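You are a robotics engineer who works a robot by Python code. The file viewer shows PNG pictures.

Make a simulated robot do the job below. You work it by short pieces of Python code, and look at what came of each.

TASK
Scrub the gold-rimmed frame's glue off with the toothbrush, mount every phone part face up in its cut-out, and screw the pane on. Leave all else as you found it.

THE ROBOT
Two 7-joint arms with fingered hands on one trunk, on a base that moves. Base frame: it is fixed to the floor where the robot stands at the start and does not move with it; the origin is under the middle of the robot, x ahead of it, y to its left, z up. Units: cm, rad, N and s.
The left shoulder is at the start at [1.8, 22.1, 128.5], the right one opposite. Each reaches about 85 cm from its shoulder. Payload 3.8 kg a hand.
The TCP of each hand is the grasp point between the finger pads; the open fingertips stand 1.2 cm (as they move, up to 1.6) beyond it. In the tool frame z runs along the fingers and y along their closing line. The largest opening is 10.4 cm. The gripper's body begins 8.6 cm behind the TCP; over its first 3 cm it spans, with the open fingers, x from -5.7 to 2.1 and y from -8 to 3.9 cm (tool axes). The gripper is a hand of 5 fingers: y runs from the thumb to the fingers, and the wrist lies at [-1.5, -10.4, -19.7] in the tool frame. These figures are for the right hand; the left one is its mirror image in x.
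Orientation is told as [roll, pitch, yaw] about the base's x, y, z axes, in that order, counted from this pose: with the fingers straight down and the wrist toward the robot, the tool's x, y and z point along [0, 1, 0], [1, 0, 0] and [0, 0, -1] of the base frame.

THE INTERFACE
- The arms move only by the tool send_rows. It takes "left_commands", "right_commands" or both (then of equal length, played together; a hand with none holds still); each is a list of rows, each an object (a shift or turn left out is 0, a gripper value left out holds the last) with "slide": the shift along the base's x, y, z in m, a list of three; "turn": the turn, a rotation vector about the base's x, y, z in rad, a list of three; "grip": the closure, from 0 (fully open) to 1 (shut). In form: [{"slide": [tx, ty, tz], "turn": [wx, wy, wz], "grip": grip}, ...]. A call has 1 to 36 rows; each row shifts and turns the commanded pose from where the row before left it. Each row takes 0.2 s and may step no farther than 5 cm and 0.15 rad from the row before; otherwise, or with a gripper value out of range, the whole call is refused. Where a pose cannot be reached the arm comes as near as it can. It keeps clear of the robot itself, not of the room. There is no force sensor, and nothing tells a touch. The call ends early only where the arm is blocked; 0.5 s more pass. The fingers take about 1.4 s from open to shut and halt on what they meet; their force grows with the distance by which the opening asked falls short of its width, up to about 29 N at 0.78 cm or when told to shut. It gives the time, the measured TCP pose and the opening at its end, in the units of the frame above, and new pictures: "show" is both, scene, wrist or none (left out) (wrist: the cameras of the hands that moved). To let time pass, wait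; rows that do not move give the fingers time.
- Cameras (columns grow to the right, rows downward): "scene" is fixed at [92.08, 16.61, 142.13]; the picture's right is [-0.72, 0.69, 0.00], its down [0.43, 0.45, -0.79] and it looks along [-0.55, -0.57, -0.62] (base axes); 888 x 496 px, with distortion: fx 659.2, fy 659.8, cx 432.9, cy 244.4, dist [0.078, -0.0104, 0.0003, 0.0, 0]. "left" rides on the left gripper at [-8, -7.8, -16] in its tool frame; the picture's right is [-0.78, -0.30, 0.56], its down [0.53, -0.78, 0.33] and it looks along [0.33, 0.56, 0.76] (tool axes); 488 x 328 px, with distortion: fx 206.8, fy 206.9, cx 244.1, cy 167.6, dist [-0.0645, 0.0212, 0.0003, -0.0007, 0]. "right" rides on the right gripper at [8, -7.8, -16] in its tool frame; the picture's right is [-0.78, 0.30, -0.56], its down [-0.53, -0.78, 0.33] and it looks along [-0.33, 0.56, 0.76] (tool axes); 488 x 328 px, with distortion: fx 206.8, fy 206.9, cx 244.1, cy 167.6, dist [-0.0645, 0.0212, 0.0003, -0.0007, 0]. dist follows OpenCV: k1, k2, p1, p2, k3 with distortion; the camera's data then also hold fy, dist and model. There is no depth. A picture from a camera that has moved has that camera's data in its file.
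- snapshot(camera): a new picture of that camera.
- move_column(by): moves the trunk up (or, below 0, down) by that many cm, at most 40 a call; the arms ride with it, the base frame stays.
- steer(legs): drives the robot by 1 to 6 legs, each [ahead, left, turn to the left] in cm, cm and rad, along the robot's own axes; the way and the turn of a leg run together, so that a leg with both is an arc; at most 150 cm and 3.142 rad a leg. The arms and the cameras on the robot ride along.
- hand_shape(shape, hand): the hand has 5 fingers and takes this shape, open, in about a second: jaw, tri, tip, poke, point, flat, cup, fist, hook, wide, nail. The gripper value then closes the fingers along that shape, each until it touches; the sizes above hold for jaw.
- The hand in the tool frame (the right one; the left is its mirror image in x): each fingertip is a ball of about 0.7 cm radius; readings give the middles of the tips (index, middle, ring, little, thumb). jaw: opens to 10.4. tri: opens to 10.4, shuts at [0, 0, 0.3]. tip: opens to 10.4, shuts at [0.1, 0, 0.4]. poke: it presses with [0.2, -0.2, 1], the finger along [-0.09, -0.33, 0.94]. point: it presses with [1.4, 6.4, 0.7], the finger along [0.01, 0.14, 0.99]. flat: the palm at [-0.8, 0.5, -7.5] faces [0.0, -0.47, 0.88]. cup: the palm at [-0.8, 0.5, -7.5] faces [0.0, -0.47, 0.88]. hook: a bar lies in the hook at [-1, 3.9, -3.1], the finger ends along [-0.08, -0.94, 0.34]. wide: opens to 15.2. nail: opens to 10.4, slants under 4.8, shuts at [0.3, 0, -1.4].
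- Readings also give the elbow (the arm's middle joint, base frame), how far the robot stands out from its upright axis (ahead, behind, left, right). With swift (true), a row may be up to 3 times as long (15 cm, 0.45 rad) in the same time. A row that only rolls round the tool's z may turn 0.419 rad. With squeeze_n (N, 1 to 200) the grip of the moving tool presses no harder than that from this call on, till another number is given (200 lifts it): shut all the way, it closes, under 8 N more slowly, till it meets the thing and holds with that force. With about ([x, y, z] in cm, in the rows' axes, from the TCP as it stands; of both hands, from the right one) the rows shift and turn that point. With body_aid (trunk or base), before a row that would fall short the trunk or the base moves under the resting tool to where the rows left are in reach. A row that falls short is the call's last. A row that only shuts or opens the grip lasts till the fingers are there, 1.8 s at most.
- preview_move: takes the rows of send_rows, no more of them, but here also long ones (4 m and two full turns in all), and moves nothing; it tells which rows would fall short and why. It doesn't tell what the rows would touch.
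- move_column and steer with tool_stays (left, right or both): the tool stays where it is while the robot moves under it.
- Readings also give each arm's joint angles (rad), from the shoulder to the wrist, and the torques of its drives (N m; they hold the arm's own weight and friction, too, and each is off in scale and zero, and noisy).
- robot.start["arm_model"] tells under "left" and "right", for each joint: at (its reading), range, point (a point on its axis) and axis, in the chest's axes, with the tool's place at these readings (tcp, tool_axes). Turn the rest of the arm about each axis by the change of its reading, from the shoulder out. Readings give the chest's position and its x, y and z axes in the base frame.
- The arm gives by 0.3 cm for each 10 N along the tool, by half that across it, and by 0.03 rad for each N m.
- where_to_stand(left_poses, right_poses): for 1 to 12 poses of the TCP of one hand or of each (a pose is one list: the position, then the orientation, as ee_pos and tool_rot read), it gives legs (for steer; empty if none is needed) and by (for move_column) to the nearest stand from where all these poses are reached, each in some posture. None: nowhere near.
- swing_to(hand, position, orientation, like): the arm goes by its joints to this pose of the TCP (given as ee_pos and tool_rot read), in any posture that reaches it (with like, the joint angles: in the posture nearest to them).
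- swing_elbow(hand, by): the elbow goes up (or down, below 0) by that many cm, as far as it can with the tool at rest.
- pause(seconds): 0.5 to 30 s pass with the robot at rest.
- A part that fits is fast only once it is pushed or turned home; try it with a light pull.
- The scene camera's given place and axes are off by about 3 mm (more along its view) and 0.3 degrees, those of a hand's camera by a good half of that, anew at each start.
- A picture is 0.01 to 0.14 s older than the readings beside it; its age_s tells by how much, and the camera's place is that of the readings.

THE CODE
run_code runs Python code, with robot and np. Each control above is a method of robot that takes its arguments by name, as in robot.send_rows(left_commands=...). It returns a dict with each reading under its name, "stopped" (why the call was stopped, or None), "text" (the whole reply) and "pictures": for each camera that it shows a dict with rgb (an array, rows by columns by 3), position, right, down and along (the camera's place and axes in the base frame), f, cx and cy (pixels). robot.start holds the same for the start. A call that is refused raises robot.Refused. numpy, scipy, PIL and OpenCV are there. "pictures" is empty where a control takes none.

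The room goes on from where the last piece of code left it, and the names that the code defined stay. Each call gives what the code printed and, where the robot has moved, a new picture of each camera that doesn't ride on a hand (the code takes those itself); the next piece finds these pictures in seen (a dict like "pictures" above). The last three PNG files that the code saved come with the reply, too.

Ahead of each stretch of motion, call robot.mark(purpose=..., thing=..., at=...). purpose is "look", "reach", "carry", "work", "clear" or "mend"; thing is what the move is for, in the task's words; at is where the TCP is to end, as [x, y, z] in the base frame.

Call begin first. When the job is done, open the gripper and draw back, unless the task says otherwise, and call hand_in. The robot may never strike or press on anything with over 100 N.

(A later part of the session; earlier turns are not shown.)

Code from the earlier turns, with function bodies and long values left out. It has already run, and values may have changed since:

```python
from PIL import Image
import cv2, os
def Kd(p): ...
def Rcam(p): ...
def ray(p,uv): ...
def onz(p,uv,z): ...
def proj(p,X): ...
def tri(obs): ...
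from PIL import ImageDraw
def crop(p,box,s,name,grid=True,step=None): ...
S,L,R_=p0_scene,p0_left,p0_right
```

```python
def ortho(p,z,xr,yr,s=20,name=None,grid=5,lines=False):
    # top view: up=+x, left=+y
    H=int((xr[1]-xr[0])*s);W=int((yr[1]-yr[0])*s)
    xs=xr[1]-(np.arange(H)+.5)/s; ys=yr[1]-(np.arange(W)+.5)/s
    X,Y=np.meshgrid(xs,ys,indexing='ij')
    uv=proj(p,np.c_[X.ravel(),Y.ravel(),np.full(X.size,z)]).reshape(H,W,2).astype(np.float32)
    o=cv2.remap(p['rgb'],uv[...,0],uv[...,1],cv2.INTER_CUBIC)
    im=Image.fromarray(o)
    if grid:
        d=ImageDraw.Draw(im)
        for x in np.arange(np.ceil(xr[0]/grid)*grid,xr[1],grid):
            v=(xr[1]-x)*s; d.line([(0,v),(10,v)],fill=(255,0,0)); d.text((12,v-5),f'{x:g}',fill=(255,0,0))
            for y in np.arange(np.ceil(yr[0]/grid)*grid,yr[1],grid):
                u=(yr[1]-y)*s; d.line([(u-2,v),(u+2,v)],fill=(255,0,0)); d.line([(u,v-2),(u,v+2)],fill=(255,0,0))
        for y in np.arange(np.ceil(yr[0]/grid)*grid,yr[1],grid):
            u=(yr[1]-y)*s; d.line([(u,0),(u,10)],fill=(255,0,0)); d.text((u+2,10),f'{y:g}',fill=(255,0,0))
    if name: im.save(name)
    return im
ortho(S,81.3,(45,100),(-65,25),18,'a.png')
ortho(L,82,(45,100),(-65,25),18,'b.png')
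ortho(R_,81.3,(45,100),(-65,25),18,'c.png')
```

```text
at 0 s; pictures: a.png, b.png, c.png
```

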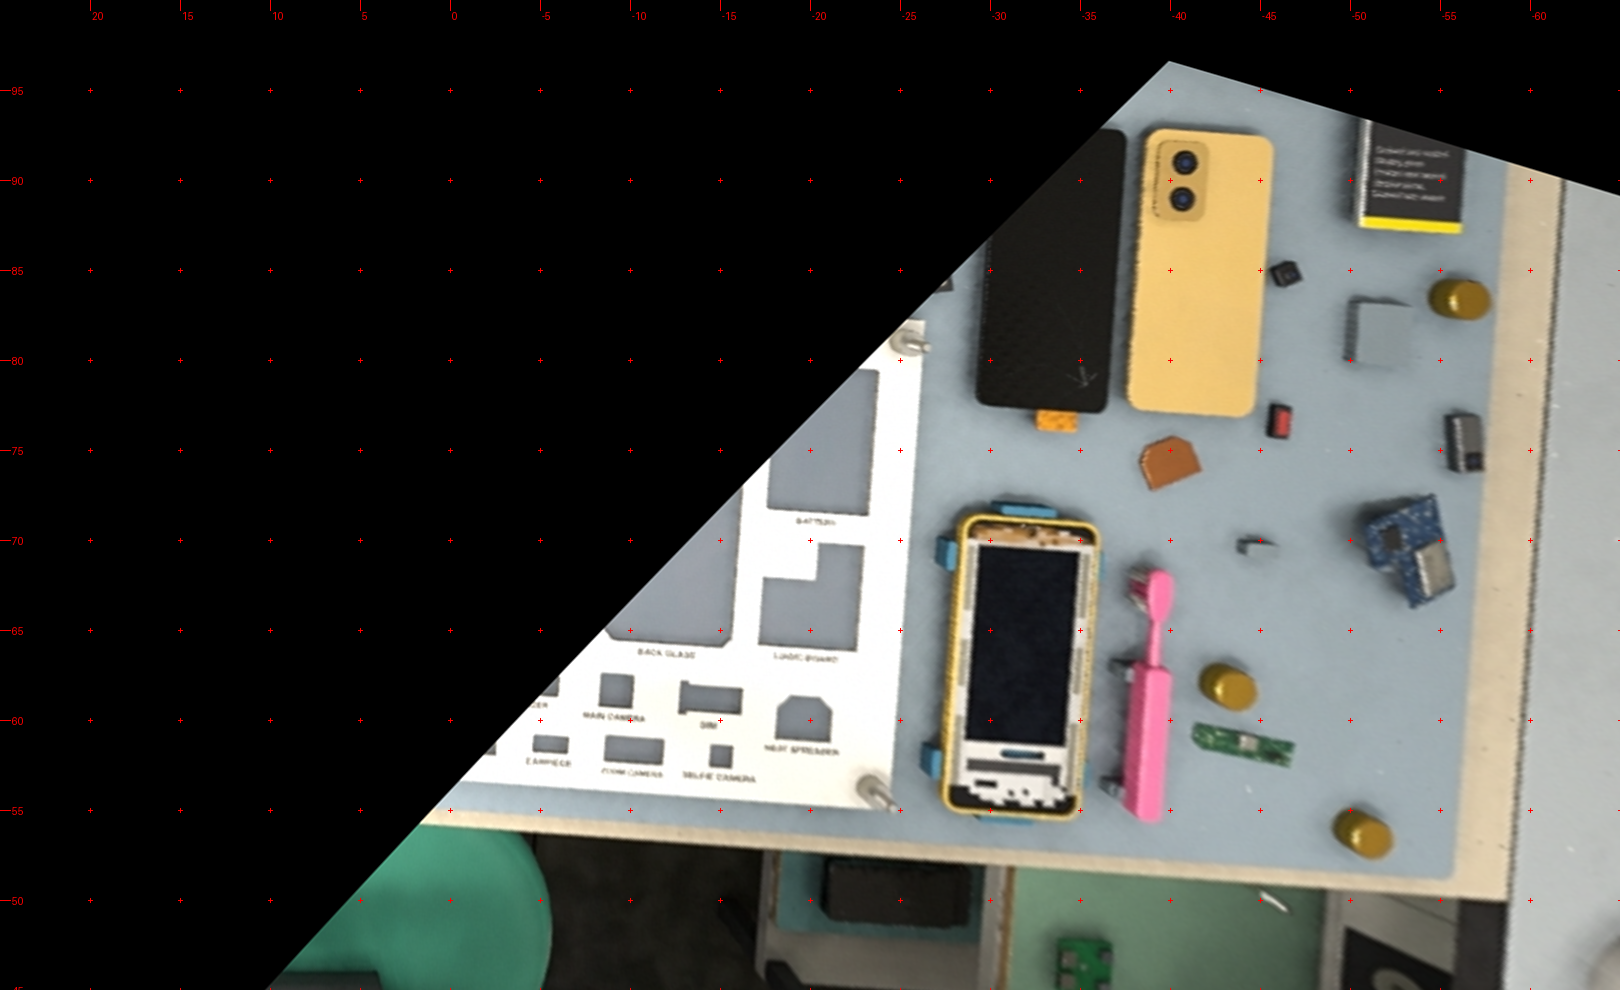

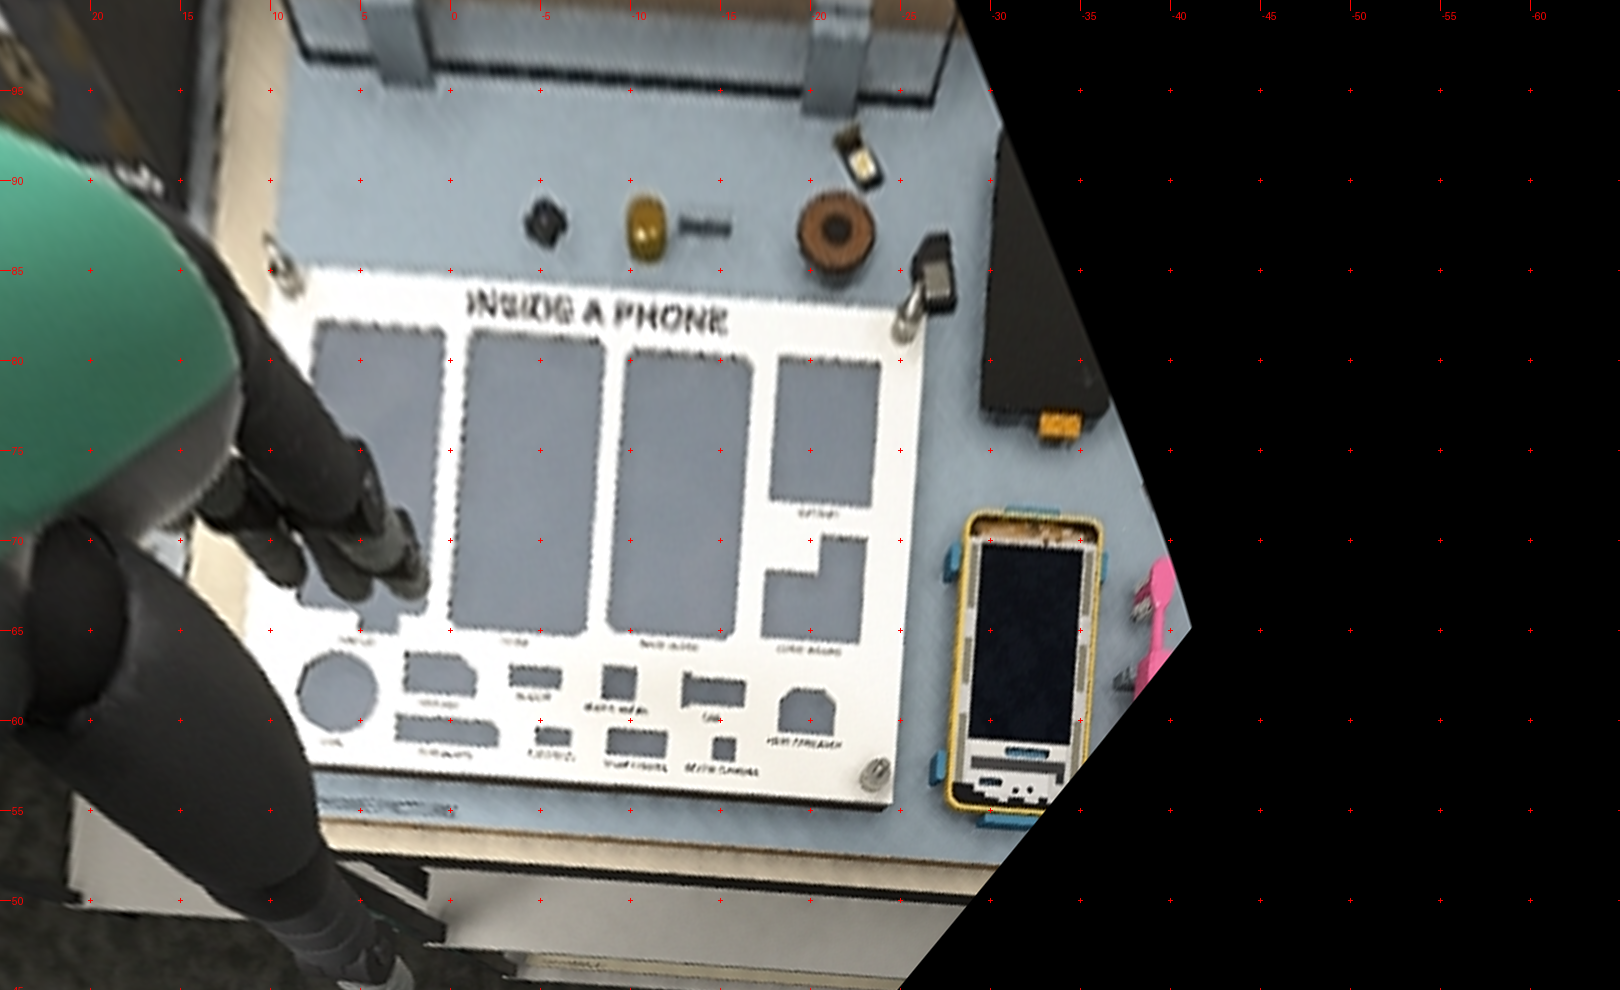

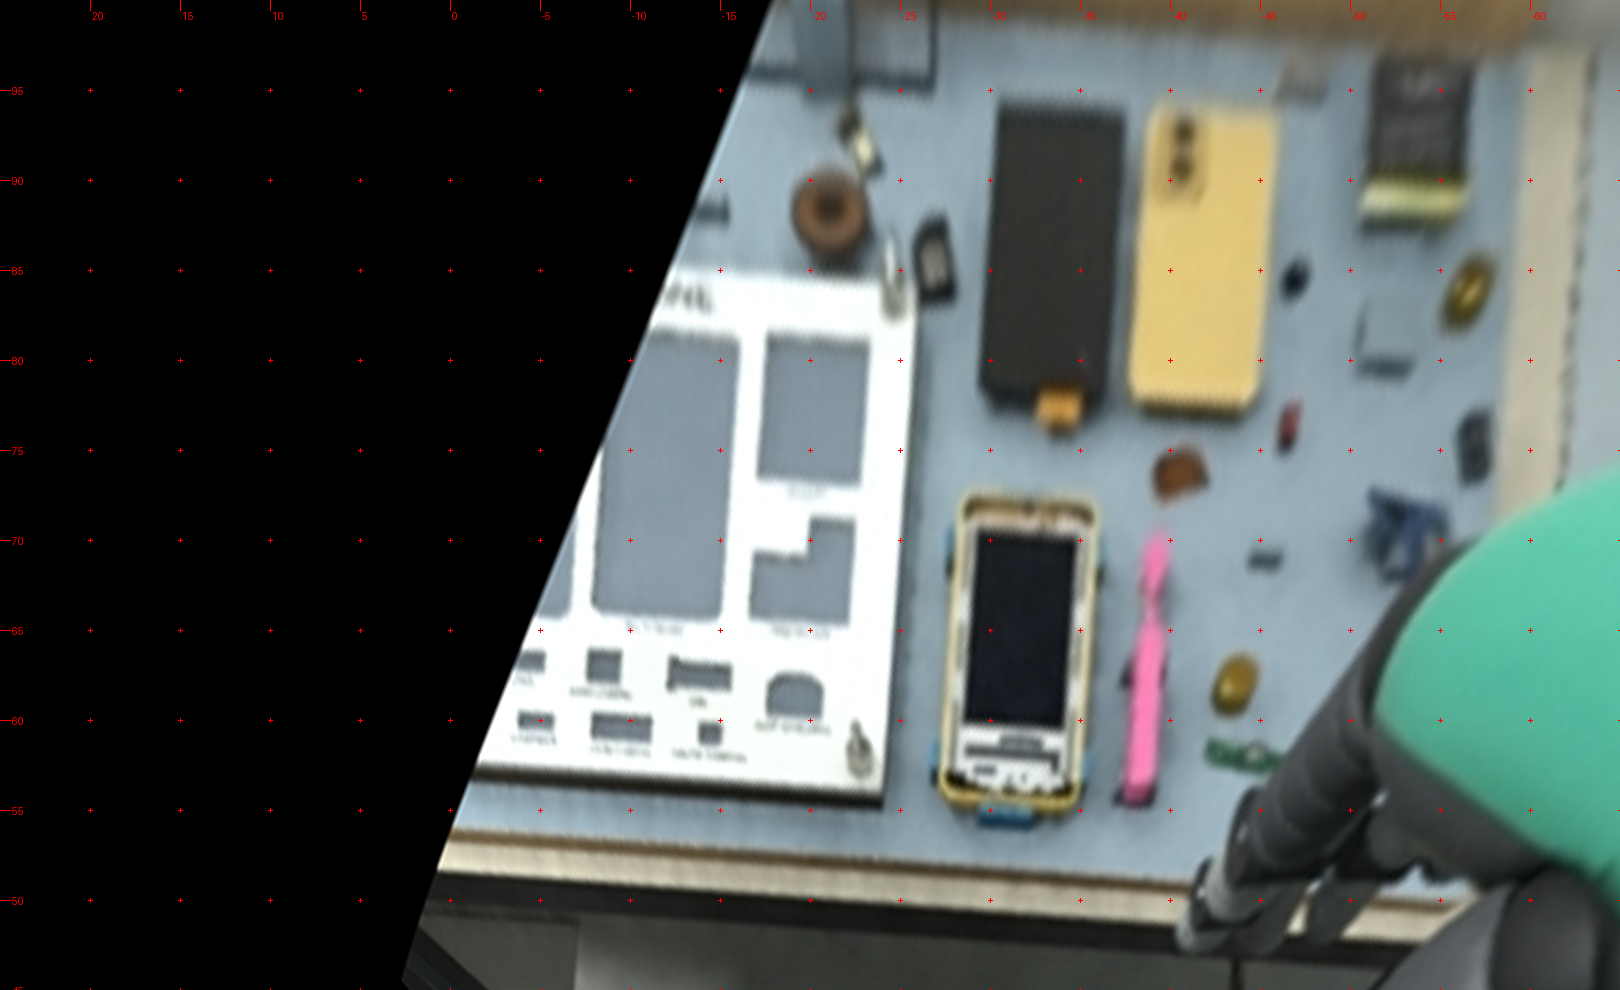

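```python
a=np.radians(86)
rp=[[59,-38,83,0,0,a],[91,-53,82,0,0,a],[74,4,82,0,0,a],[53.5,-50.5,82,0,0,0.5],[85,-33,82,0,0,a],[75,-56,82,0,0,a],[58,-5,82,0,0,0],[60,-20,82,0,0,0]]
lp=[[87,-21,82,0,0,0],[91,-22,82,0,0,-1.0],[61,6,82,0,0,0],[96,-9,106,0,0,0]]
r=robot.where_to_stand(right_poses=rp); print(r['text'])
r=robot.where_to_stand(right_poses=rp,left_poses=lp); print(r['text'])
ortho(R_,15,(-30,70),(-70,40),8,'a.png',grid=10)
ortho(S,15,(-50,70),(-110,40),8,'b.png',grid=10)
ortho(S,80,(-20,100),(-130,20),8,'c.png',grid=10)
```

```text
legs: None
by: None
legs: None
by: None
at 0 s; pictures: scene, a.png, b.png, c.png
```

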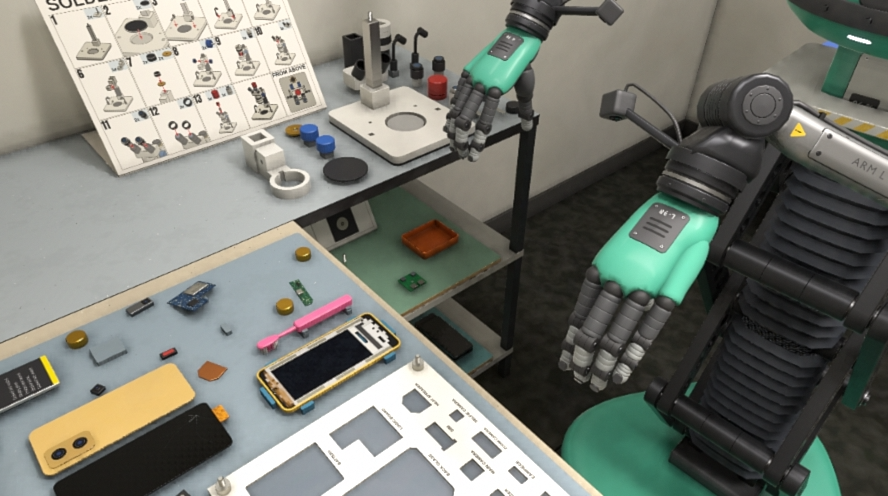

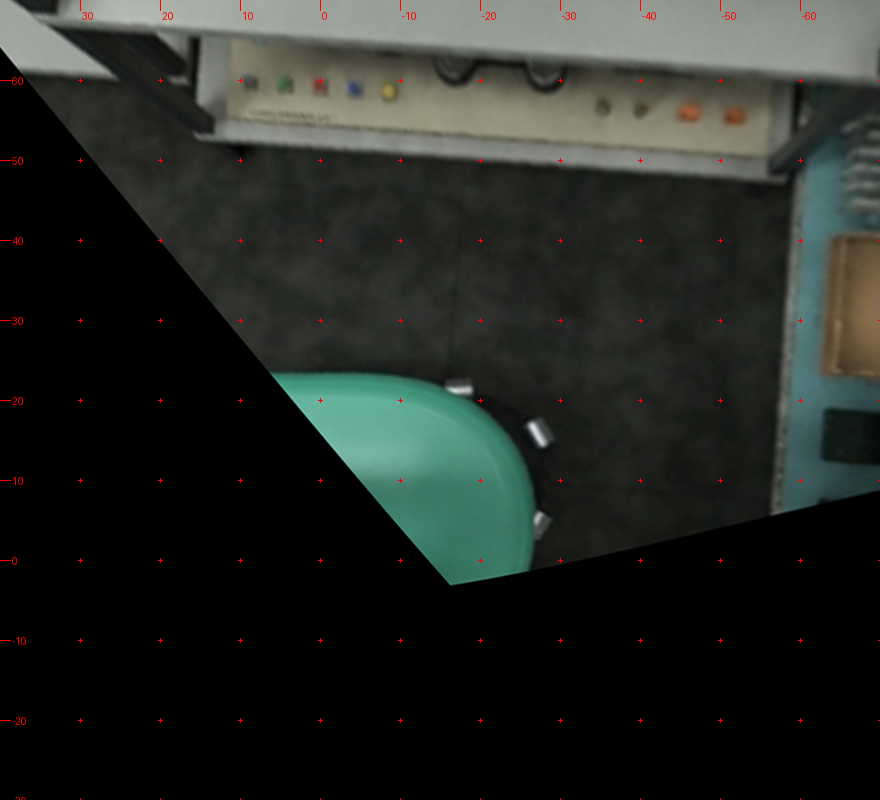

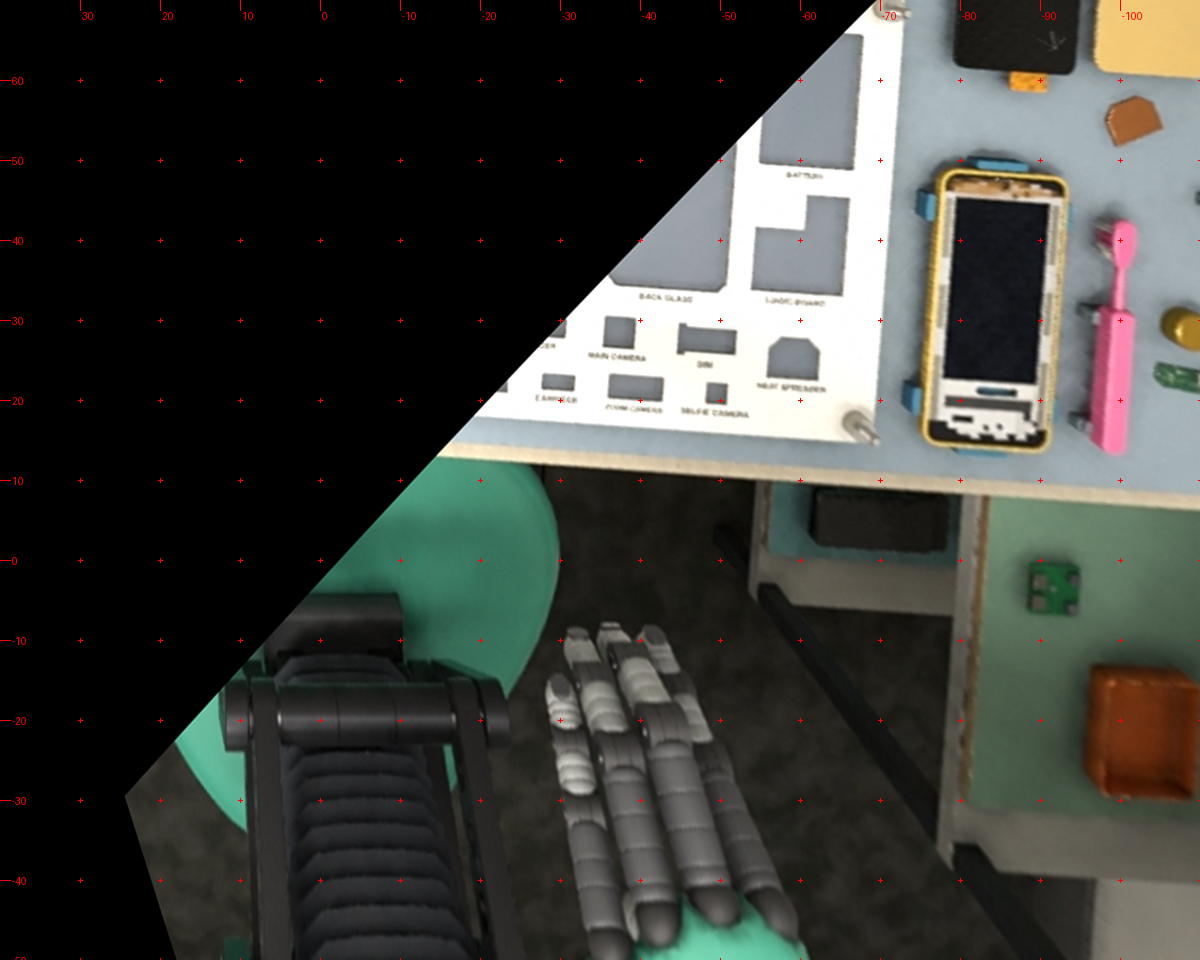

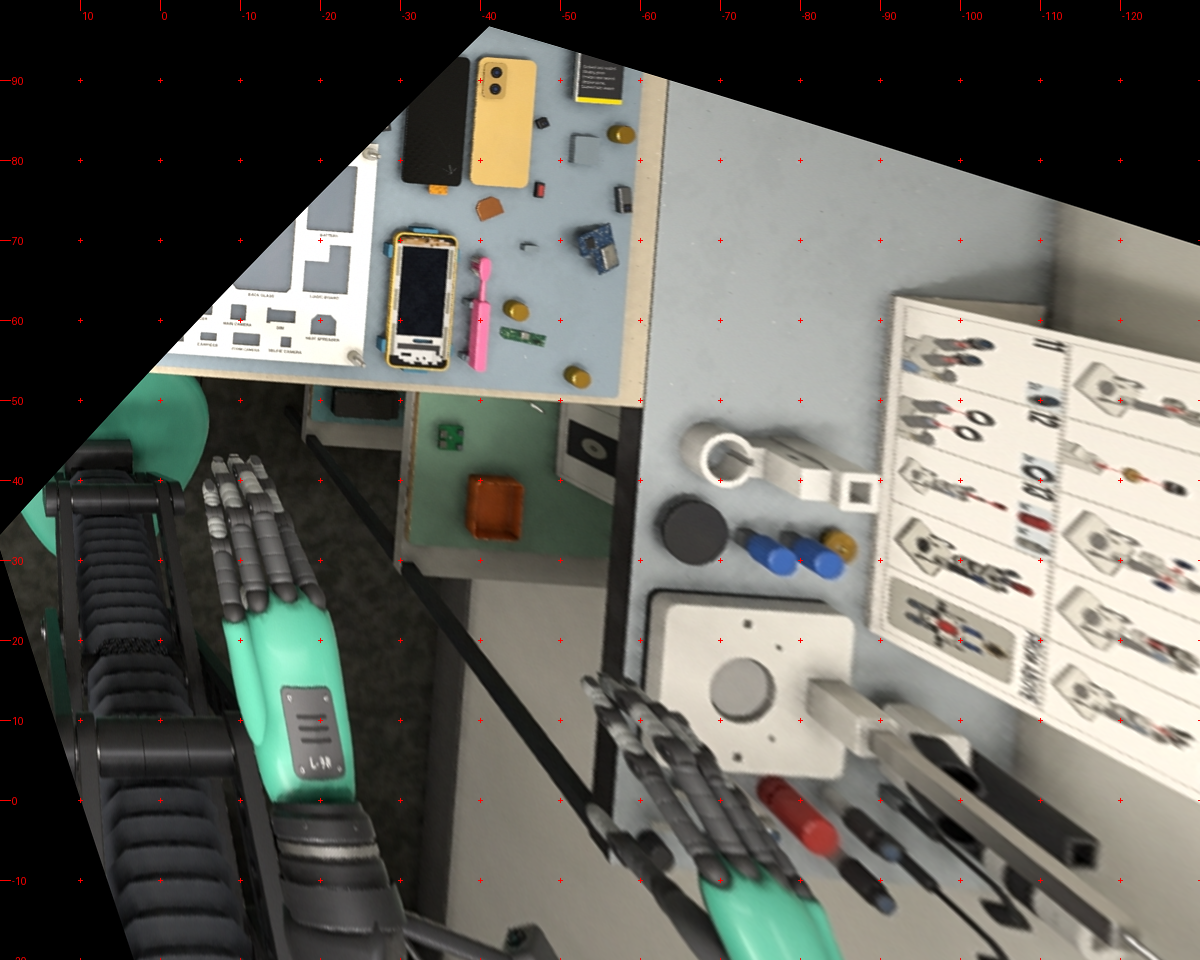

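```python
from scipy.spatial.transform import Rotation as Rot
from scipy.optimize import least_squares
R0=np.array([[0,1,0],[1,0,0],[0,0,-1.]]).T
def rpy2R(rpy): return Rot.from_euler('xyz',rpy).as_matrix()@R0
def R2rpy(R): return Rot.from_matrix(R@R0.T).as_euler('xyz')
AM=robot.start['arm_model']
def fk_chest(h,q,pts=False):
    m=AM[h];R=np.eye(3);t=np.zeros(3);P=[]
    for i in range(7):
        a=np.array(m['axis'][i]);a=a/np.linalg.norm(a);p=np.array(m['point'][i])
        P.append(R@p+t)
        th=q[i]-m['at'][i];K=np.array([[0,-a[2],a[1]],[a[2],0,-a[0]],[-a[1],a[0],0]])
        Ri=np.eye(3)+np.sin(th)*K+(1-np.cos(th))*K@K
        t=R@(p-Ri@p)+t;R=R@Ri
    o=(R@np.array(m['tcp'])+t,R@np.array(m['tool_axes']).T)
    return o+(P,) if pts else o
st=robot.start
def chest_of(r): return np.array(r['chest position']),np.array(r['chest axes']).T
for h in ['left','right']:
    cp,cR=chest_of(st);p,R,P=fk_chest(h,st[h+'_joint angles'],True)
    print(cp+cR@p,st[h+'_ee_pos'],[np.round(cp+cR@x,1) for x in P])
    print(np.linalg.norm(P[3]-P[1]),np.linalg.norm(P[5]-P[3]))
for p in rp:
    print(p,robot.where_to_stand(right_poses=[p])['text'].replace('\n',' '))
for p in lp:
    print(p,robot.where_to_stand(left_poses=[p])['text'].replace('\n',' '))
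```

```text
[49.53913845 -3.69467125 97.73120569] [49.62, -3.83, 97.6] [array([  1.8,  15.3, 128.5]), array([  1.8,  22.2, 128.5]), array([  7.2,  23.2, 121.6]), array([ 21.4,  23.4, 106.6]), array([ 28.4,  15.3, 108.6]), array([ 39.1,  -2.2, 117.5]), array([ 42.4,  -2.2, 113.1])]
29.351847516185114 32.93564956545197
[ 29.50292408 -35.18778801  97.93977646] [29.55, -35.18, 97.89] [array([  1.8, -15.1, 128.5]), array([  1.8, -22. , 128.5]), array([ -0.2, -29.8, 132.1]), array([ -2.8, -49.1, 139. ]), array([  5.1, -46.9, 131.8]), array([ 19.1, -36.7, 117.7]), array([ 22.4, -36.7, 113.3])]
29.345776772635748 32.934398432624924
[59, -38, 83, 0, 0, np.float64(1.5009831567151235)] legs: [[7.5, -7.5, 0.0]] by: -20.0
[91, -53, 82, 0, 0, np.float64(1.5009831567151235)] legs: None by: None
[74, 4, 82, 0, 0, np.float64(1.5009831567151235)] legs: [[15.0, 7.5, 0.0]] by: -30.0
[53.5, -50.5, 82, 0, 0, 0.5] legs: [] by: -30.0
[85, -33, 82, 0, 0, np.float64(1.5009831567151235)] legs: [[15.0, -22.5, 0.0], [0.0, 0.0, 0.524]] by: -30.0
[75, -56, 82, 0, 0, np.float64(1.5009831567151235)] legs: [[15.0, -22.5, 0.0], [0.0, 0.0, 0.262]] by: -30.0
[58, -5, 82, 0, 0, 0] legs: [] by: -20.0
[60, -20, 82, 0, 0, 0] legs: [] by: -10.0
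[87, -21, 82, 0, 0, 0] legs: [[15.0, -15.0, 0.0], [0.0, 0.0, -0.262]] by: -30.0
[91, -22, 82, 0, 0, -1.0] legs: [[15.0, -7.5, 0.0], [0.0, 0.0, -1.047]] by: -20.0
[61, 6, 82, 0, 0, 0] legs: [] by: -20.0
[96, -9, 106, 0, 0, 0] legs: [[15.0, -15.0, 0.0], [0.0, 0.0, -1.047]] by: -10.0
at 0 s; pictures: scene
```

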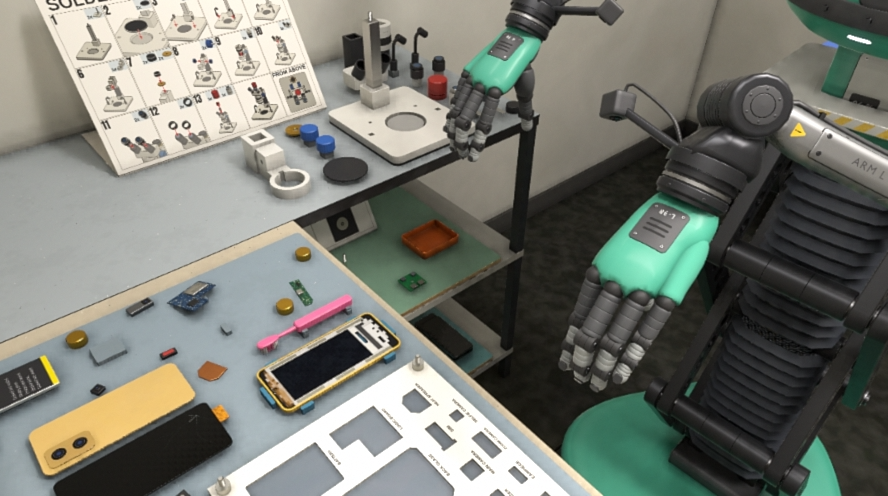

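```python
LOG=[]
def brief(r,hands=('left','right')):
    global cur
    cur=r
    print('t',r['t'],'stopped',r['stopped'],'base',r['robot x, y, heading'],'chest',r['chest position'])
    for h in hands:
        print(' ',h,r[h+'_ee_pos'],r[h+'_tool_rot'],'open',r[h+'_opening'],r[h+'_shape'],'elbow',r[h+'_elbow'],'q',r[h+'_joint angles'])
robot.mark(purpose='reach',thing='toothbrush',at=[59,-38,83])
r=robot.move_column(by=-22,tool_stays='both')
print(r['text']); cur=r
```

```text
t: 0.5
left_ee_pos: [49.62, -3.83, 97.6]
left_tool_rot: [-0.001, -0.001, 0.001]
left_opening: 10.37
left_shape: jaw
left_fingertips: [[-0.63, 5.76, 0.31], [1.13, 5.88, 0.41], [2.82, 5.92, 0.0], [4.32, 5.73, -1.87], [0.0, -5.87, 0.24]]
left_joint angles: [0.695, 0.119, -0.894, 1.679, 0.091, -1.599, 0.897]
left_joint torques: [12.22, -4.21, 4.36, 8.47, -0.51, 0.56, -0.03]
left_elbow: [21.45, 23.42, 106.62]
right_ee_pos: [29.55, -35.18, 97.89]
right_tool_rot: [0.0, 0.0, -0.001]
right_opening: 10.36
right_shape: jaw
right_fingertips: [[0.64, 5.8, 0.32], [-1.09, 5.89, 0.44], [-2.8, 5.96, 0.01], [-4.25, 5.79, -1.94], [0.01, -5.91, 0.19]]
right_joint angles: [0.545, 2.063, -1.169, 2.51, 0.497, -0.487, 1.314]
right_joint torques: [2.34, 8.57, 5.12, 0.38, -0.41, 0.22, -0.01]
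right_elbow: [-2.67, -49.23, 138.98]
right hand out of reach, approached as far as the arm can: row 1
trunk travel left (down, up): [-35.4, 10.2]
robot x, y, heading: [0.32, -0.22, -0.001]
stands out: [57.2, 31.6, 29.9, 56.2]
chest position: [-2.18, 0.05, 128.55]
chest axes: [[0.9996, 0.0, -0.028], [0.0, 1.0, 0.0001], [0.028, -0.0001, 0.9996]]
at 1 s; pictures: scene
```

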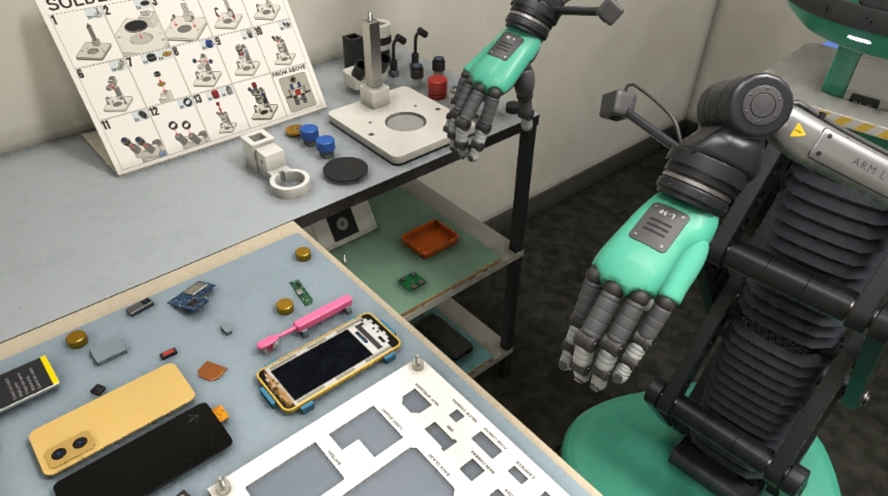

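```python
def pose(h,r=None):
    r=r or cur
    return np.array(r[h+'_ee_pos'],float),rpy2R(r[h+'_tool_rot'])
CMD={h:pose(h) for h in ['left','right']}
def sync(*hs):
    for h in hs or ('left','right'): CMD[h]=pose(h)
def Rz(yaw_deg,pitch_deg=0,roll_deg=0): return rpy2R(np.radians([roll_deg,pitch_deg,yaw_deg]))
def seg(p0,Ra,p1,Rb,v=4.0,w=0.13,n=None,g0=None,g1=None):
    d=np.array(p1,float)-p0; rv=Rot.from_matrix(Rb@Ra.T).as_rotvec()
    n=n or max(1,int(np.ceil(max(np.linalg.norm(d)/v,np.linalg.norm(rv)/w)-1e-9)))
    rows=[]
    for i in range(n):
        row={'slide':[float(x) for x in d/n/100],'turn':[float(x) for x in rv/n]}
        if g1 is not None: row['grip']=float(g1 if g0 is None else g0+(g1-g0)*(i+1)/n)
        rows.append(row)
    return rows
def plan(h,wps):
    p,R=CMD[h];rows=[]
    for w in wps:
        p1=np.array(w.get('p',p),float);R1=w.get('R',R)
        rows+=seg(p,R,p1,R1,w.get('v',4.0),w.get('w',0.13),w.get('n'),w.get('g0'),w.get('g'))
        p,R=p1,R1
    return rows,(p,R)
PICS=[]
def keep(r,tag):
    for c,p in (r.get('pictures') or {}).items():
        p=dict(p);p['cam']=c;p['tag']=tag;p['t']=r.get('t')
        if c!='scene':
            rr=r if c+'_ee_pos' in r else cur
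            p['tcp']=pose(c,rr);p['tips']=np.array(rr[c+'_fingertips'])
        PICS.append(p)
def snap(c,tag='',n=1):
    r=robot.snapshot(camera=c); keep(r,tag); p=PICS[-1]
    if n>1:
        acc=p['rgb'].astype(float)
        for i in range(n-1): acc+=robot.snapshot(camera=c)['pictures'][c]['rgb']
        p['rgb']=np.clip(acc/n+.5,0,255).astype(np.uint8)
    return p
def go(right=None,left=None,prev=False,quiet=False,**kw):
    global cur
    rows={};end={}
    for h,w in (('right',right),('left',left)):
        if w: rows[h],end[h]=plan(h,w)
    n=max(len(v) for v in rows.values())
    for h in rows: rows[h]+= [{} for _ in range(n-len(rows[h]))]
    if prev:
        r=robot.preview_move(**{h+'_commands':v for h,v in rows.items()}); print('preview',n,r['text']); return r
    for i in range(0,n,36):
        r=robot.send_rows(**{h+'_commands':v[i:i+36] for h,v in rows.items()},**kw)
        cur=r
        extra=[l for l in r['text'].split('\n') if not l.startswith(('t:','left_','right_','trunk travel','robot x','stands out','chest '))]
        if r['stopped'] or extra:
            print('!!',r['stopped'],extra)
            if r['stopped'] or any('reach' in e or 'short' in e for e in extra):
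                sync(*rows.keys()); brief(r,rows.keys()); raise RuntimeError('move ended short')
    for h in rows: CMD[h]=end[h]
    if not quiet:
        for h in rows:
            p,R=pose(h)
            print(h,'t',r['t'],'pos',p,'err',np.round(p-CMD[h][0],2),'rpy',np.round(np.degrees(r[h+'_tool_rot']),1),'open',r[h+'_opening'],'elbow',r[h+'_elbow'],'q',r[h+'_joint angles'],'chest',r['chest position'])
    return r
for c,p in (('scene',S),('left',L),('right',R_)):
    p=dict(p);p['cam']=c;p['tag']='start'
    if c!='scene': p['tcp']=pose(c,st)
    PICS.append(p)
np.set_printoptions(suppress=True,precision=3,linewidth=150)
go(right=[dict(p=[43,-33,99],R=Rz(0))])
r=robot.move_column(by=-22,tool_stays='both')
print(r['text']); cur=r
```

```text
!! None ["right joints allow a turn about the tool's z of: [2.269, -3.491]"]
right t 1.8 pos [ 43.26 -33.13  98.98] err [ 0.26 -0.13 -0.02] rpy [0.2 0.1 0.1] open 10.38 elbow [5.1, -51.39, 126.33] q [0.461, 1.52, -0.723, 2.154, 0.89, -0.871, 0.855] chest [-2.11, -0.02, 128.56]
t: 6.9
left_ee_pos: [49.61, -3.72, 97.82]
left_tool_rot: [-0.001, -0.001, 0.001]
left_opening: 10.35
left_shape: jaw
left_fingertips: [[-0.63, 5.76, 0.31], [1.13, 5.88, 0.41], [2.82, 5.92, 0.0], [4.32, 5.73, -1.87], [0.0, -5.87, 0.24]]
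left_joint angles: [1.674, 0.227, -1.03, 1.89, 0.838, -2.012, 1.267]
left_joint torques: [12.38, -1.4, 6.77, 1.13, -0.65, 0.46, -0.03]
left_elbow: [37.36, 26.16, 100.91]
right_ee_pos: [43.21, -33.15, 99.0]
right_tool_rot: [0.003, -0.001, 0.002]
right_opening: 10.38
right_shape: jaw
right_fingertips: [[0.64, 5.8, 0.32], [-1.09, 5.89, 0.44], [-2.8, 5.96, 0.01], [-4.25, 5.79, -1.94], [0.01, -5.91, 0.19]]
right_joint angles: [0.99, 1.997, -0.342, 2.311, 1.735, -1.103, 0.611]
right_joint torques: [3.07, 6.81, 6.55, -4.1, -0.48, 0.73, 0.0]
right_elbow: [3.35, -48.86, 114.61]
trunk travel left (down, up): [-13.4, 32.2]
robot x, y, heading: [0.32, -0.22, -0.001]
stands out: [57.2, 31.6, 32.7, 56.9]
chest position: [4.8, -0.03, 105.46]
chest axes: [[0.9638, 0.0001, -0.2666], [0.0, 1.0, 0.0002], [0.2666, -0.0002, 0.9638]]
at 7 s; pictures: scene
```

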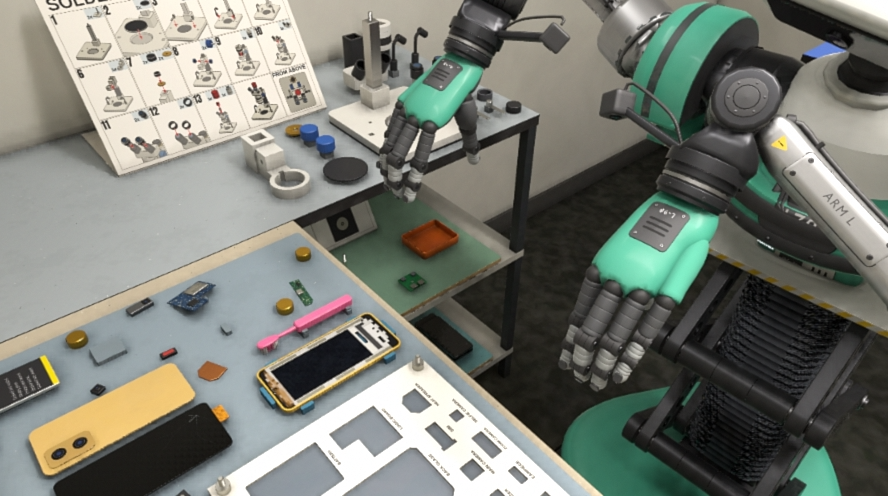

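```python
import io
_go_ignore=("joints allow a turn",)
r=snap('scene','col');S1=r
def ony(p,uv,y):
    v=ray(p,uv)[0];o=p['position'];return o+v*(y-o[1])/v[1]
for uv in [(630,432),(665,335),(700,262),(572,432)]:
    print(uv,[ony(S1,uv,y) for y in (-8,-12,-16)])
def ik(h,p,R,cp,cR,q0,reg=0.02):
    lo,hi=np.array(AM[h]['range']).T
    pc=cR.T@(np.array(p,float)-cp);Rc=cR.T@R
    def f(q):
        a,B=fk_chest(h,q)
        return np.r_[a-pc,20*Rot.from_matrix(B@Rc.T).as_rotvec(),reg*(q-q0)]
    s=least_squares(f,np.clip(q0,lo+.03,hi-.03),bounds=(lo+.02,hi-.02),max_nfev=60)
    return s.x,np.linalg.norm(s.fun[:6])
def chest_for(bx,by,hd,dx=4.5,z=105.46,bow=0.27):
    Rh=Rot.from_euler('z',hd).as_matrix()
    return np.array([bx,by,0])+Rh@[dx,0,z],Rh@Rot.from_euler('y',bow).as_matrix()
tests=[('brush',[59,-38,83],86),('batt',[90,-53,82],86),('batt0',[90.5,-53,82],0),('disp',[85,-33,82],86),('glass',[85,-41,82],86),('dispT',[74,4,82],86),('frameT',[72,-4,82],86),('buzz',[95,-47,81],0),('nut',[53.5,-50.5,82],0),('selfT',[58,-15,82],0),('subT',[59.5,0,82],0),('zoom',[75,-56,82],86),('zoom-',[75,-56,82],-90),('sim',[91,-22,82],0),('cam',[87.5,-5,82],0),('coilT',[61.5,6.3,82],0)]
for b in [(18,-20,0),(20,-22,0.3),(20,-22,0.6),(20,-22,0.9)]:
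    cp,cR=chest_for(*b); sh=cp+cR@[3.98,-22.1,0]
    print(b,sh,{n:round(float(np.linalg.norm(np.array(p)+Rz(y)@[-1.5,-10.4,-19.7]-sh)),1) for n,p,y in tests})
```

```text
(630, 432) [array([25.754, -8.   , 54.873]), array([ 14.974, -12.   ,  40.691]), array([  4.194, -16.   ,  26.509])]
(665, 335) [array([23.349, -8.   , 74.616]), array([ 12.178, -12.   ,  63.642]), array([  1.006, -16.   ,  52.668])]
(700, 262) [array([19.016, -8.   , 85.371]), array([  7.141, -12.   ,  76.146]), array([ -4.734, -16.   ,  66.92 ])]
(572, 432) [array([44.26 , -8.   , 72.323]), array([ 36.488, -12.   ,  60.977]), array([ 28.715, -16.   ,  49.631])]
(18, -20, 0) [ 26.336 -42.1   104.398] {'brush': 34.1, 'batt': 67.9, 'batt0': 55.2, 'disp': 59.5, 'glass': 60.2, 'dispT': 60.2, 'frameT': 54.1, 'buzz': 58.7, 'nut': 19.7, 'selfT': 33.4, 'subT': 46.6, 'zoom': 55.2, 'zoom-': 47.4, 'sim': 57.4, 'cam': 62.1, 'coilT': 53.1}
(20, -22, 0.3) [ 34.494 -40.65  104.398] {'brush': 26.5, 'batt': 60.8, 'batt0': 47.7, 'disp': 51.4, 'glass': 52.5, 'dispT': 52.9, 'frameT': 46.4, 'buzz': 50.9, 'nut': 14.5, 'selfT': 27.6, 'subT': 41.9, 'zoom': 48.8, 'zoom-': 39.4, 'sim': 49.3, 'cam': 54.7, 'coilT': 48.5}
(20, -22, 0.6) [ 39.358 -35.533 104.398] {'brush': 24.2, 'batt': 58.6, 'batt0': 45.0, 'disp': 47.2, 'glass': 49.1, 'dispT': 45.9, 'frameT': 39.6, 'buzz': 47.2, 'nut': 17.1, 'selfT': 20.9, 'subT': 35.5, 'zoom': 47.9, 'zoom-': 35.7, 'sim': 43.0, 'cam': 47.7, 'coilT': 42.1}
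(20, -22, 0.9) [ 42.493 -29.208 104.398] {'brush': 25.9, 'batt': 59.3, 'batt0': 45.4, 'disp': 45.6, 'glass': 48.7, 'dispT': 39.6, 'frameT': 33.8, 'buzz': 46.5, 'nut': 23.0, 'selfT': 14.0, 'subT': 28.6, 'zoom': 50.0, 'zoom-': 35.2, 'sim': 38.6, 'cam': 41.5, 'coilT': 35.2}
at 7 s; pictures: none, as the robot has not moved
```

```python
import re
def go(right=None,left=None,prev=False,quiet=False,**kw):
    global cur
    rows={};end={}
    for h,w in (('right',right),('left',left)):
        if w: rows[h],end[h]=plan(h,w)
    n=max(len(v) for v in rows.values())
    for h in rows: rows[h]+= [{} for _ in range(n-len(rows[h]))]
    if prev:
        r=robot.preview_move(**{h+'_commands':v[:36] for h,v in rows.items()}); print('preview',n,r['text']); return r
    for i in range(0,n,36):
        r=robot.send_rows(**{h+'_commands':v[i:i+36] for h,v in rows.items()},**kw)
        cur=r
        extra=[l for l in r['text'].split('\n') if l.strip() and not l.startswith(('t:','left_','right_','trunk travel','robot x','stands out','chest ')) and 'joints allow a turn' not in l]
        if r['stopped'] or extra:
            print('!!',r['stopped'],extra)
            if r['stopped'] or any('reach' in e or 'short' in e for e in extra):
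                sync(*rows.keys()); brief(r,rows.keys()); raise RuntimeError('move ended short')
    for h in rows: CMD[h]=end[h]
    if not quiet:
        for h in rows:
            p,R=pose(h)
            print(h,'t',r['t'],'pos',p,'err',np.round(p-CMD[h][0],2),'rpy',np.round(np.degrees(r[h+'_tool_rot']),1),'open',r[h+'_opening'],'elbow',r[h+'_elbow'],'q',r[h+'_joint angles'],'chest',r['chest position'])
    return r
def save2(p,name,s=3):
    Image.fromarray(p['rgb']).resize((p['rgb'].shape[1]*s,p['rgb'].shape[0]*s),Image.BICUBIC).save(name)
L1=snap('left','col',4);R1=snap('right','col',4)
r=robot.steer(legs=[[17.0,-23.0,0.25]]); brief(r); print([l for l in r['text'].split('\n') if not l.startswith(('left_','right_'))]); sync()
L2=snap('left','stand',6);R2=snap('right','stand',6);S2=snap('scene','stand',4)
crop(L2,(0,0,488,328),3.4,'a.png');crop(R2,(0,0,488,328),3.4,'b.png')
```

```text
t 9.0 stopped None base [19.8, -20.63, 0.253] chest [24.34, -19.49, 105.45]
  left [68.7, -11.9, 97.77] [-0.002, 0.0, 0.254] open 10.35 jaw elbow [49.65, 14.15, 101.29] q [1.67, 0.227, -1.03, 1.89, 0.838, -2.011, 1.267]
  right [69.78, -41.81, 99.02] [0.002, 0.0, 0.252] open 10.38 jaw elbow [35.63, -67.38, 114.52] q [0.988, 1.995, -0.344, 2.311, 1.733, -1.101, 0.611]
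['t: 9.0', 'trunk travel left (down, up): [-13.5, 32.1]', 'robot x, y, heading: [19.8, -20.63, 0.253]', 'stands out: [57.1, 36.3, 35.0, 56.8]', 'chest position: [24.34, -19.49, 105.45]', 'chest axes: [[0.9336, 0.2413, -0.2649], [-0.2506, 0.9681, -0.0015], [0.2561, 0.0678, 0.9643]]']
at 9 s; pictures: scene, a.png, b.png
```

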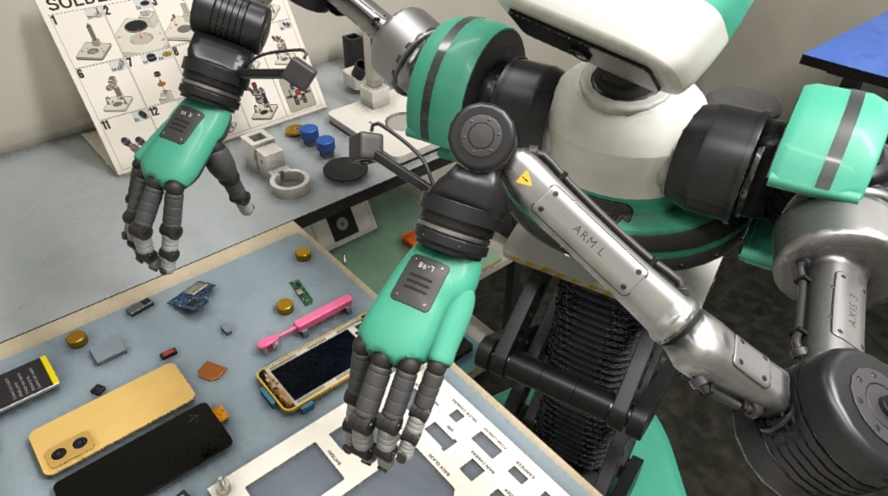

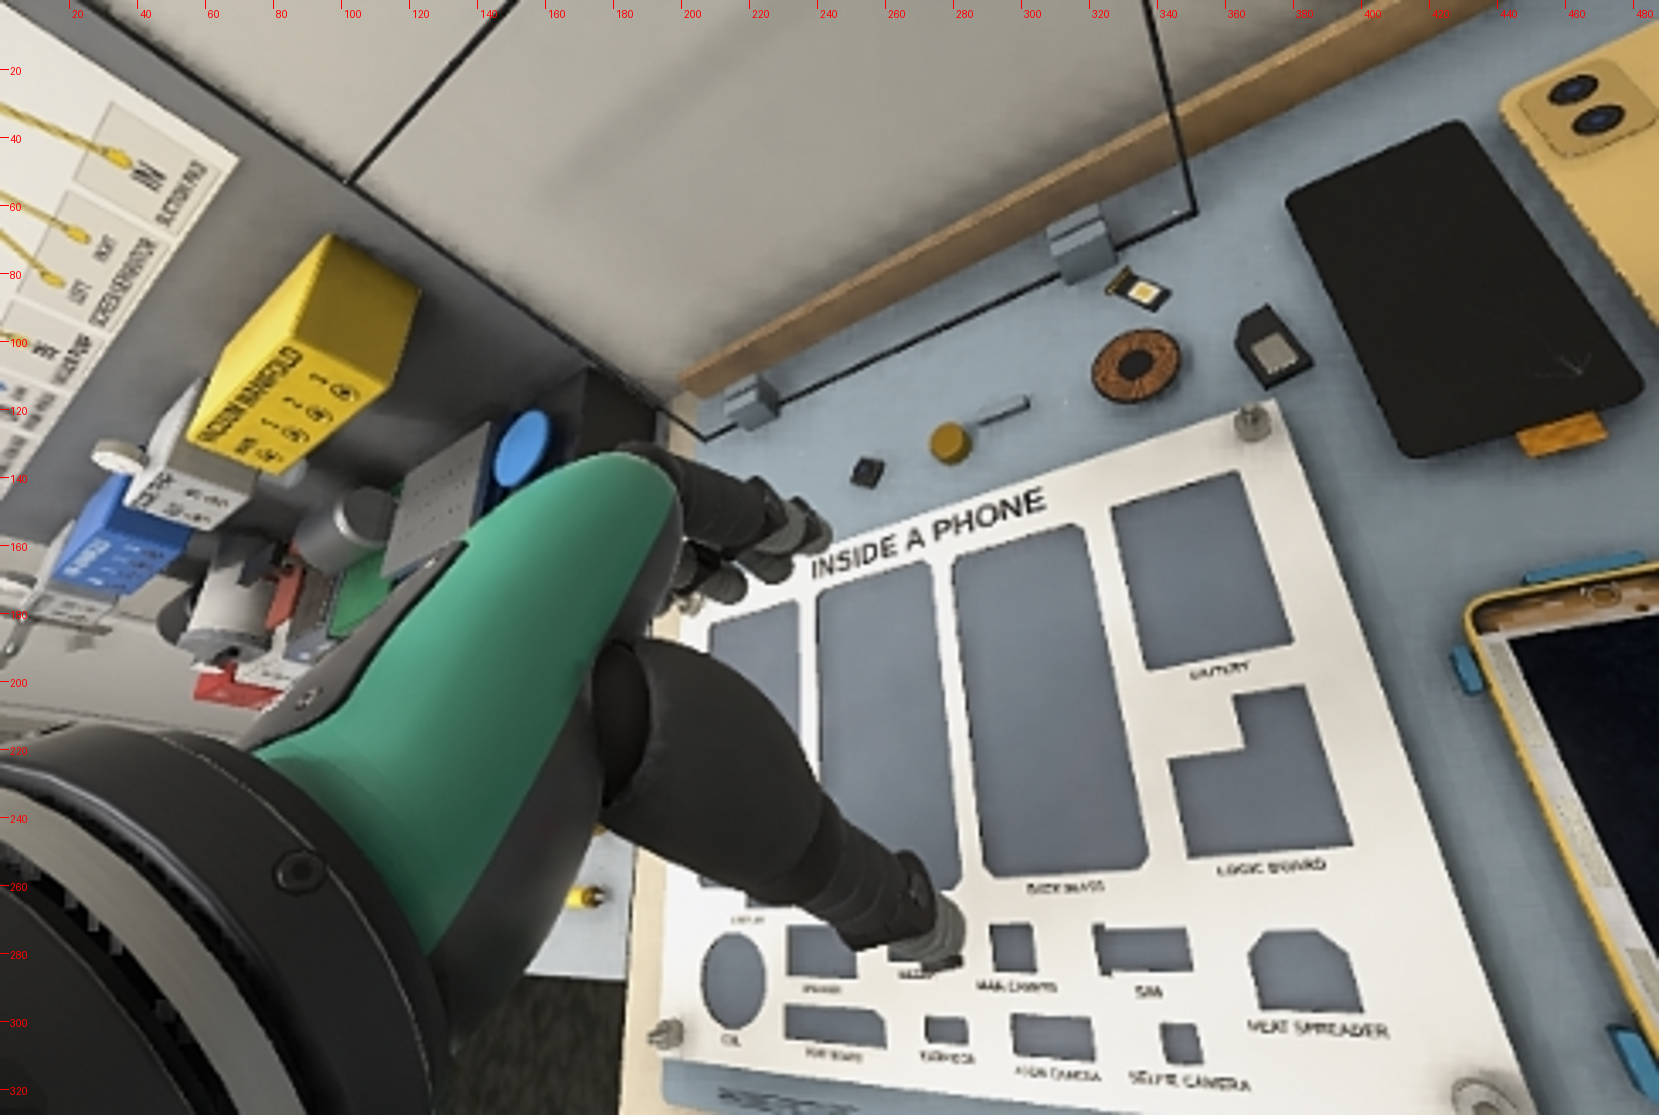

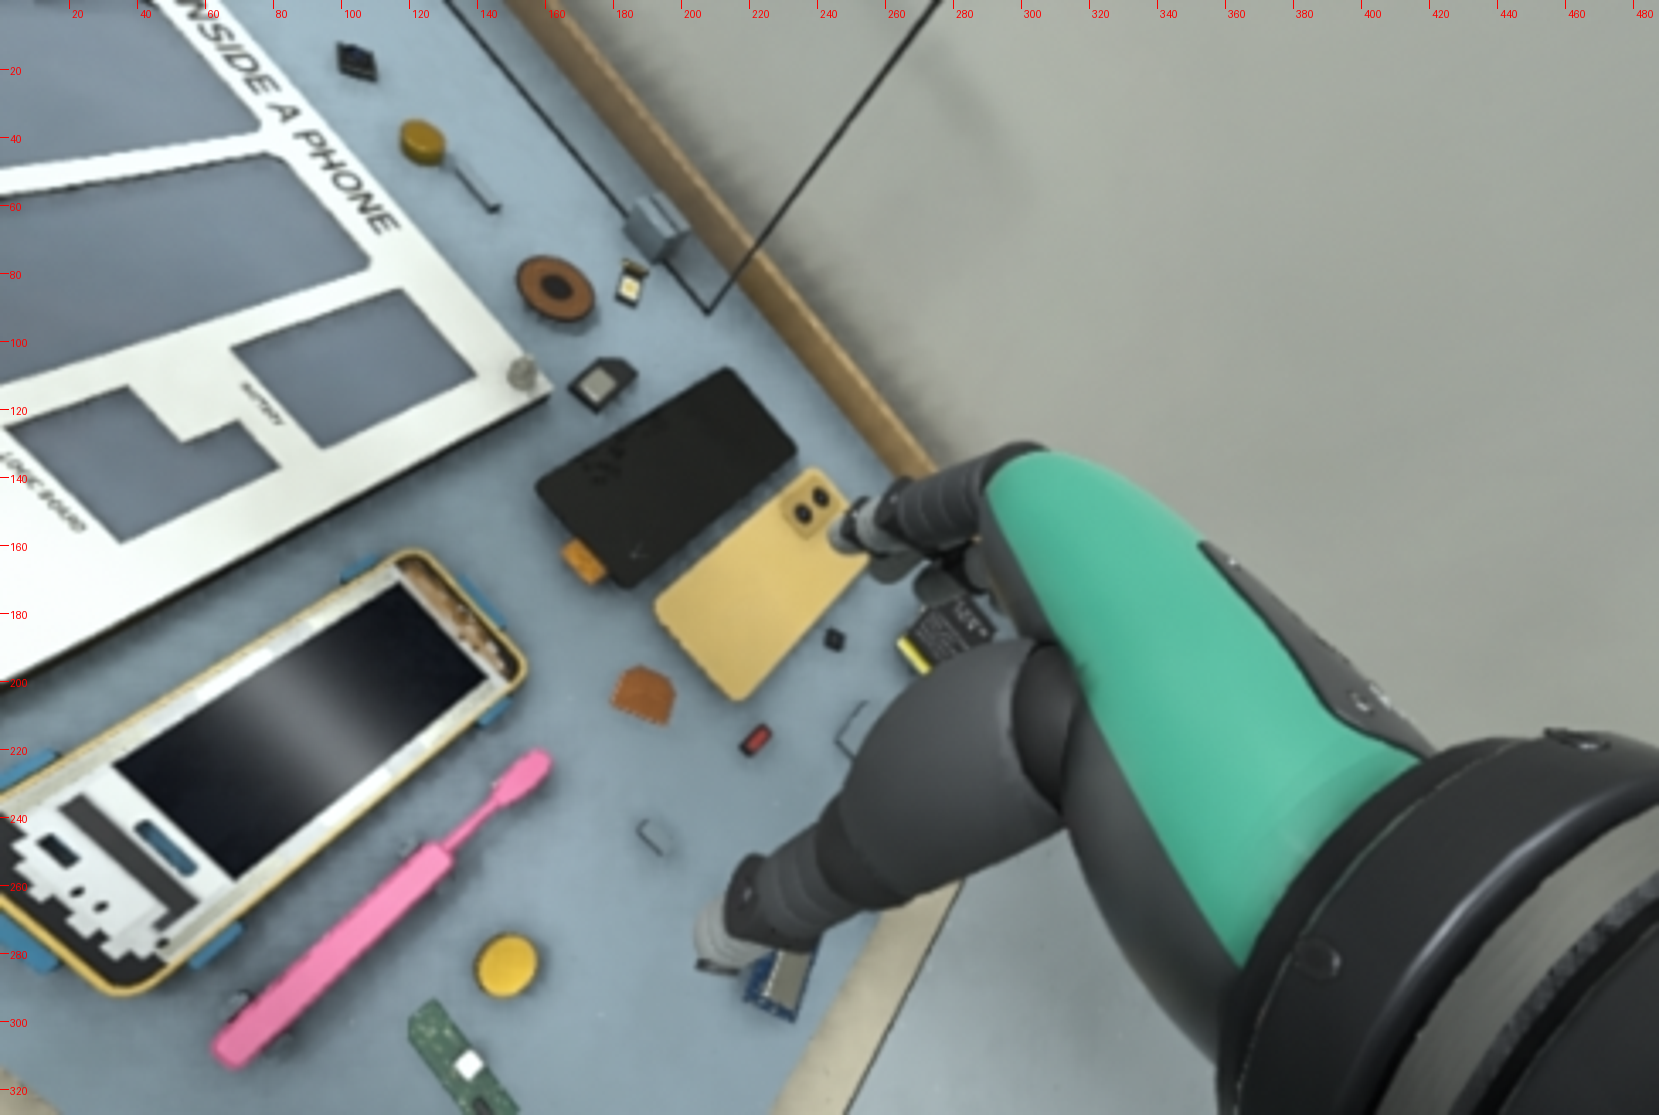

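```python
ortho(L2,82,(52,100),(-42,14),30,'a.png')
ortho(R2,81.5,(50,100),(-60,0),28,'b.png')
ortho(L1,82,(52,100),(-42,14),30,'c.png')
```

```text
at 9 s; pictures: a.png, b.png, c.png
```

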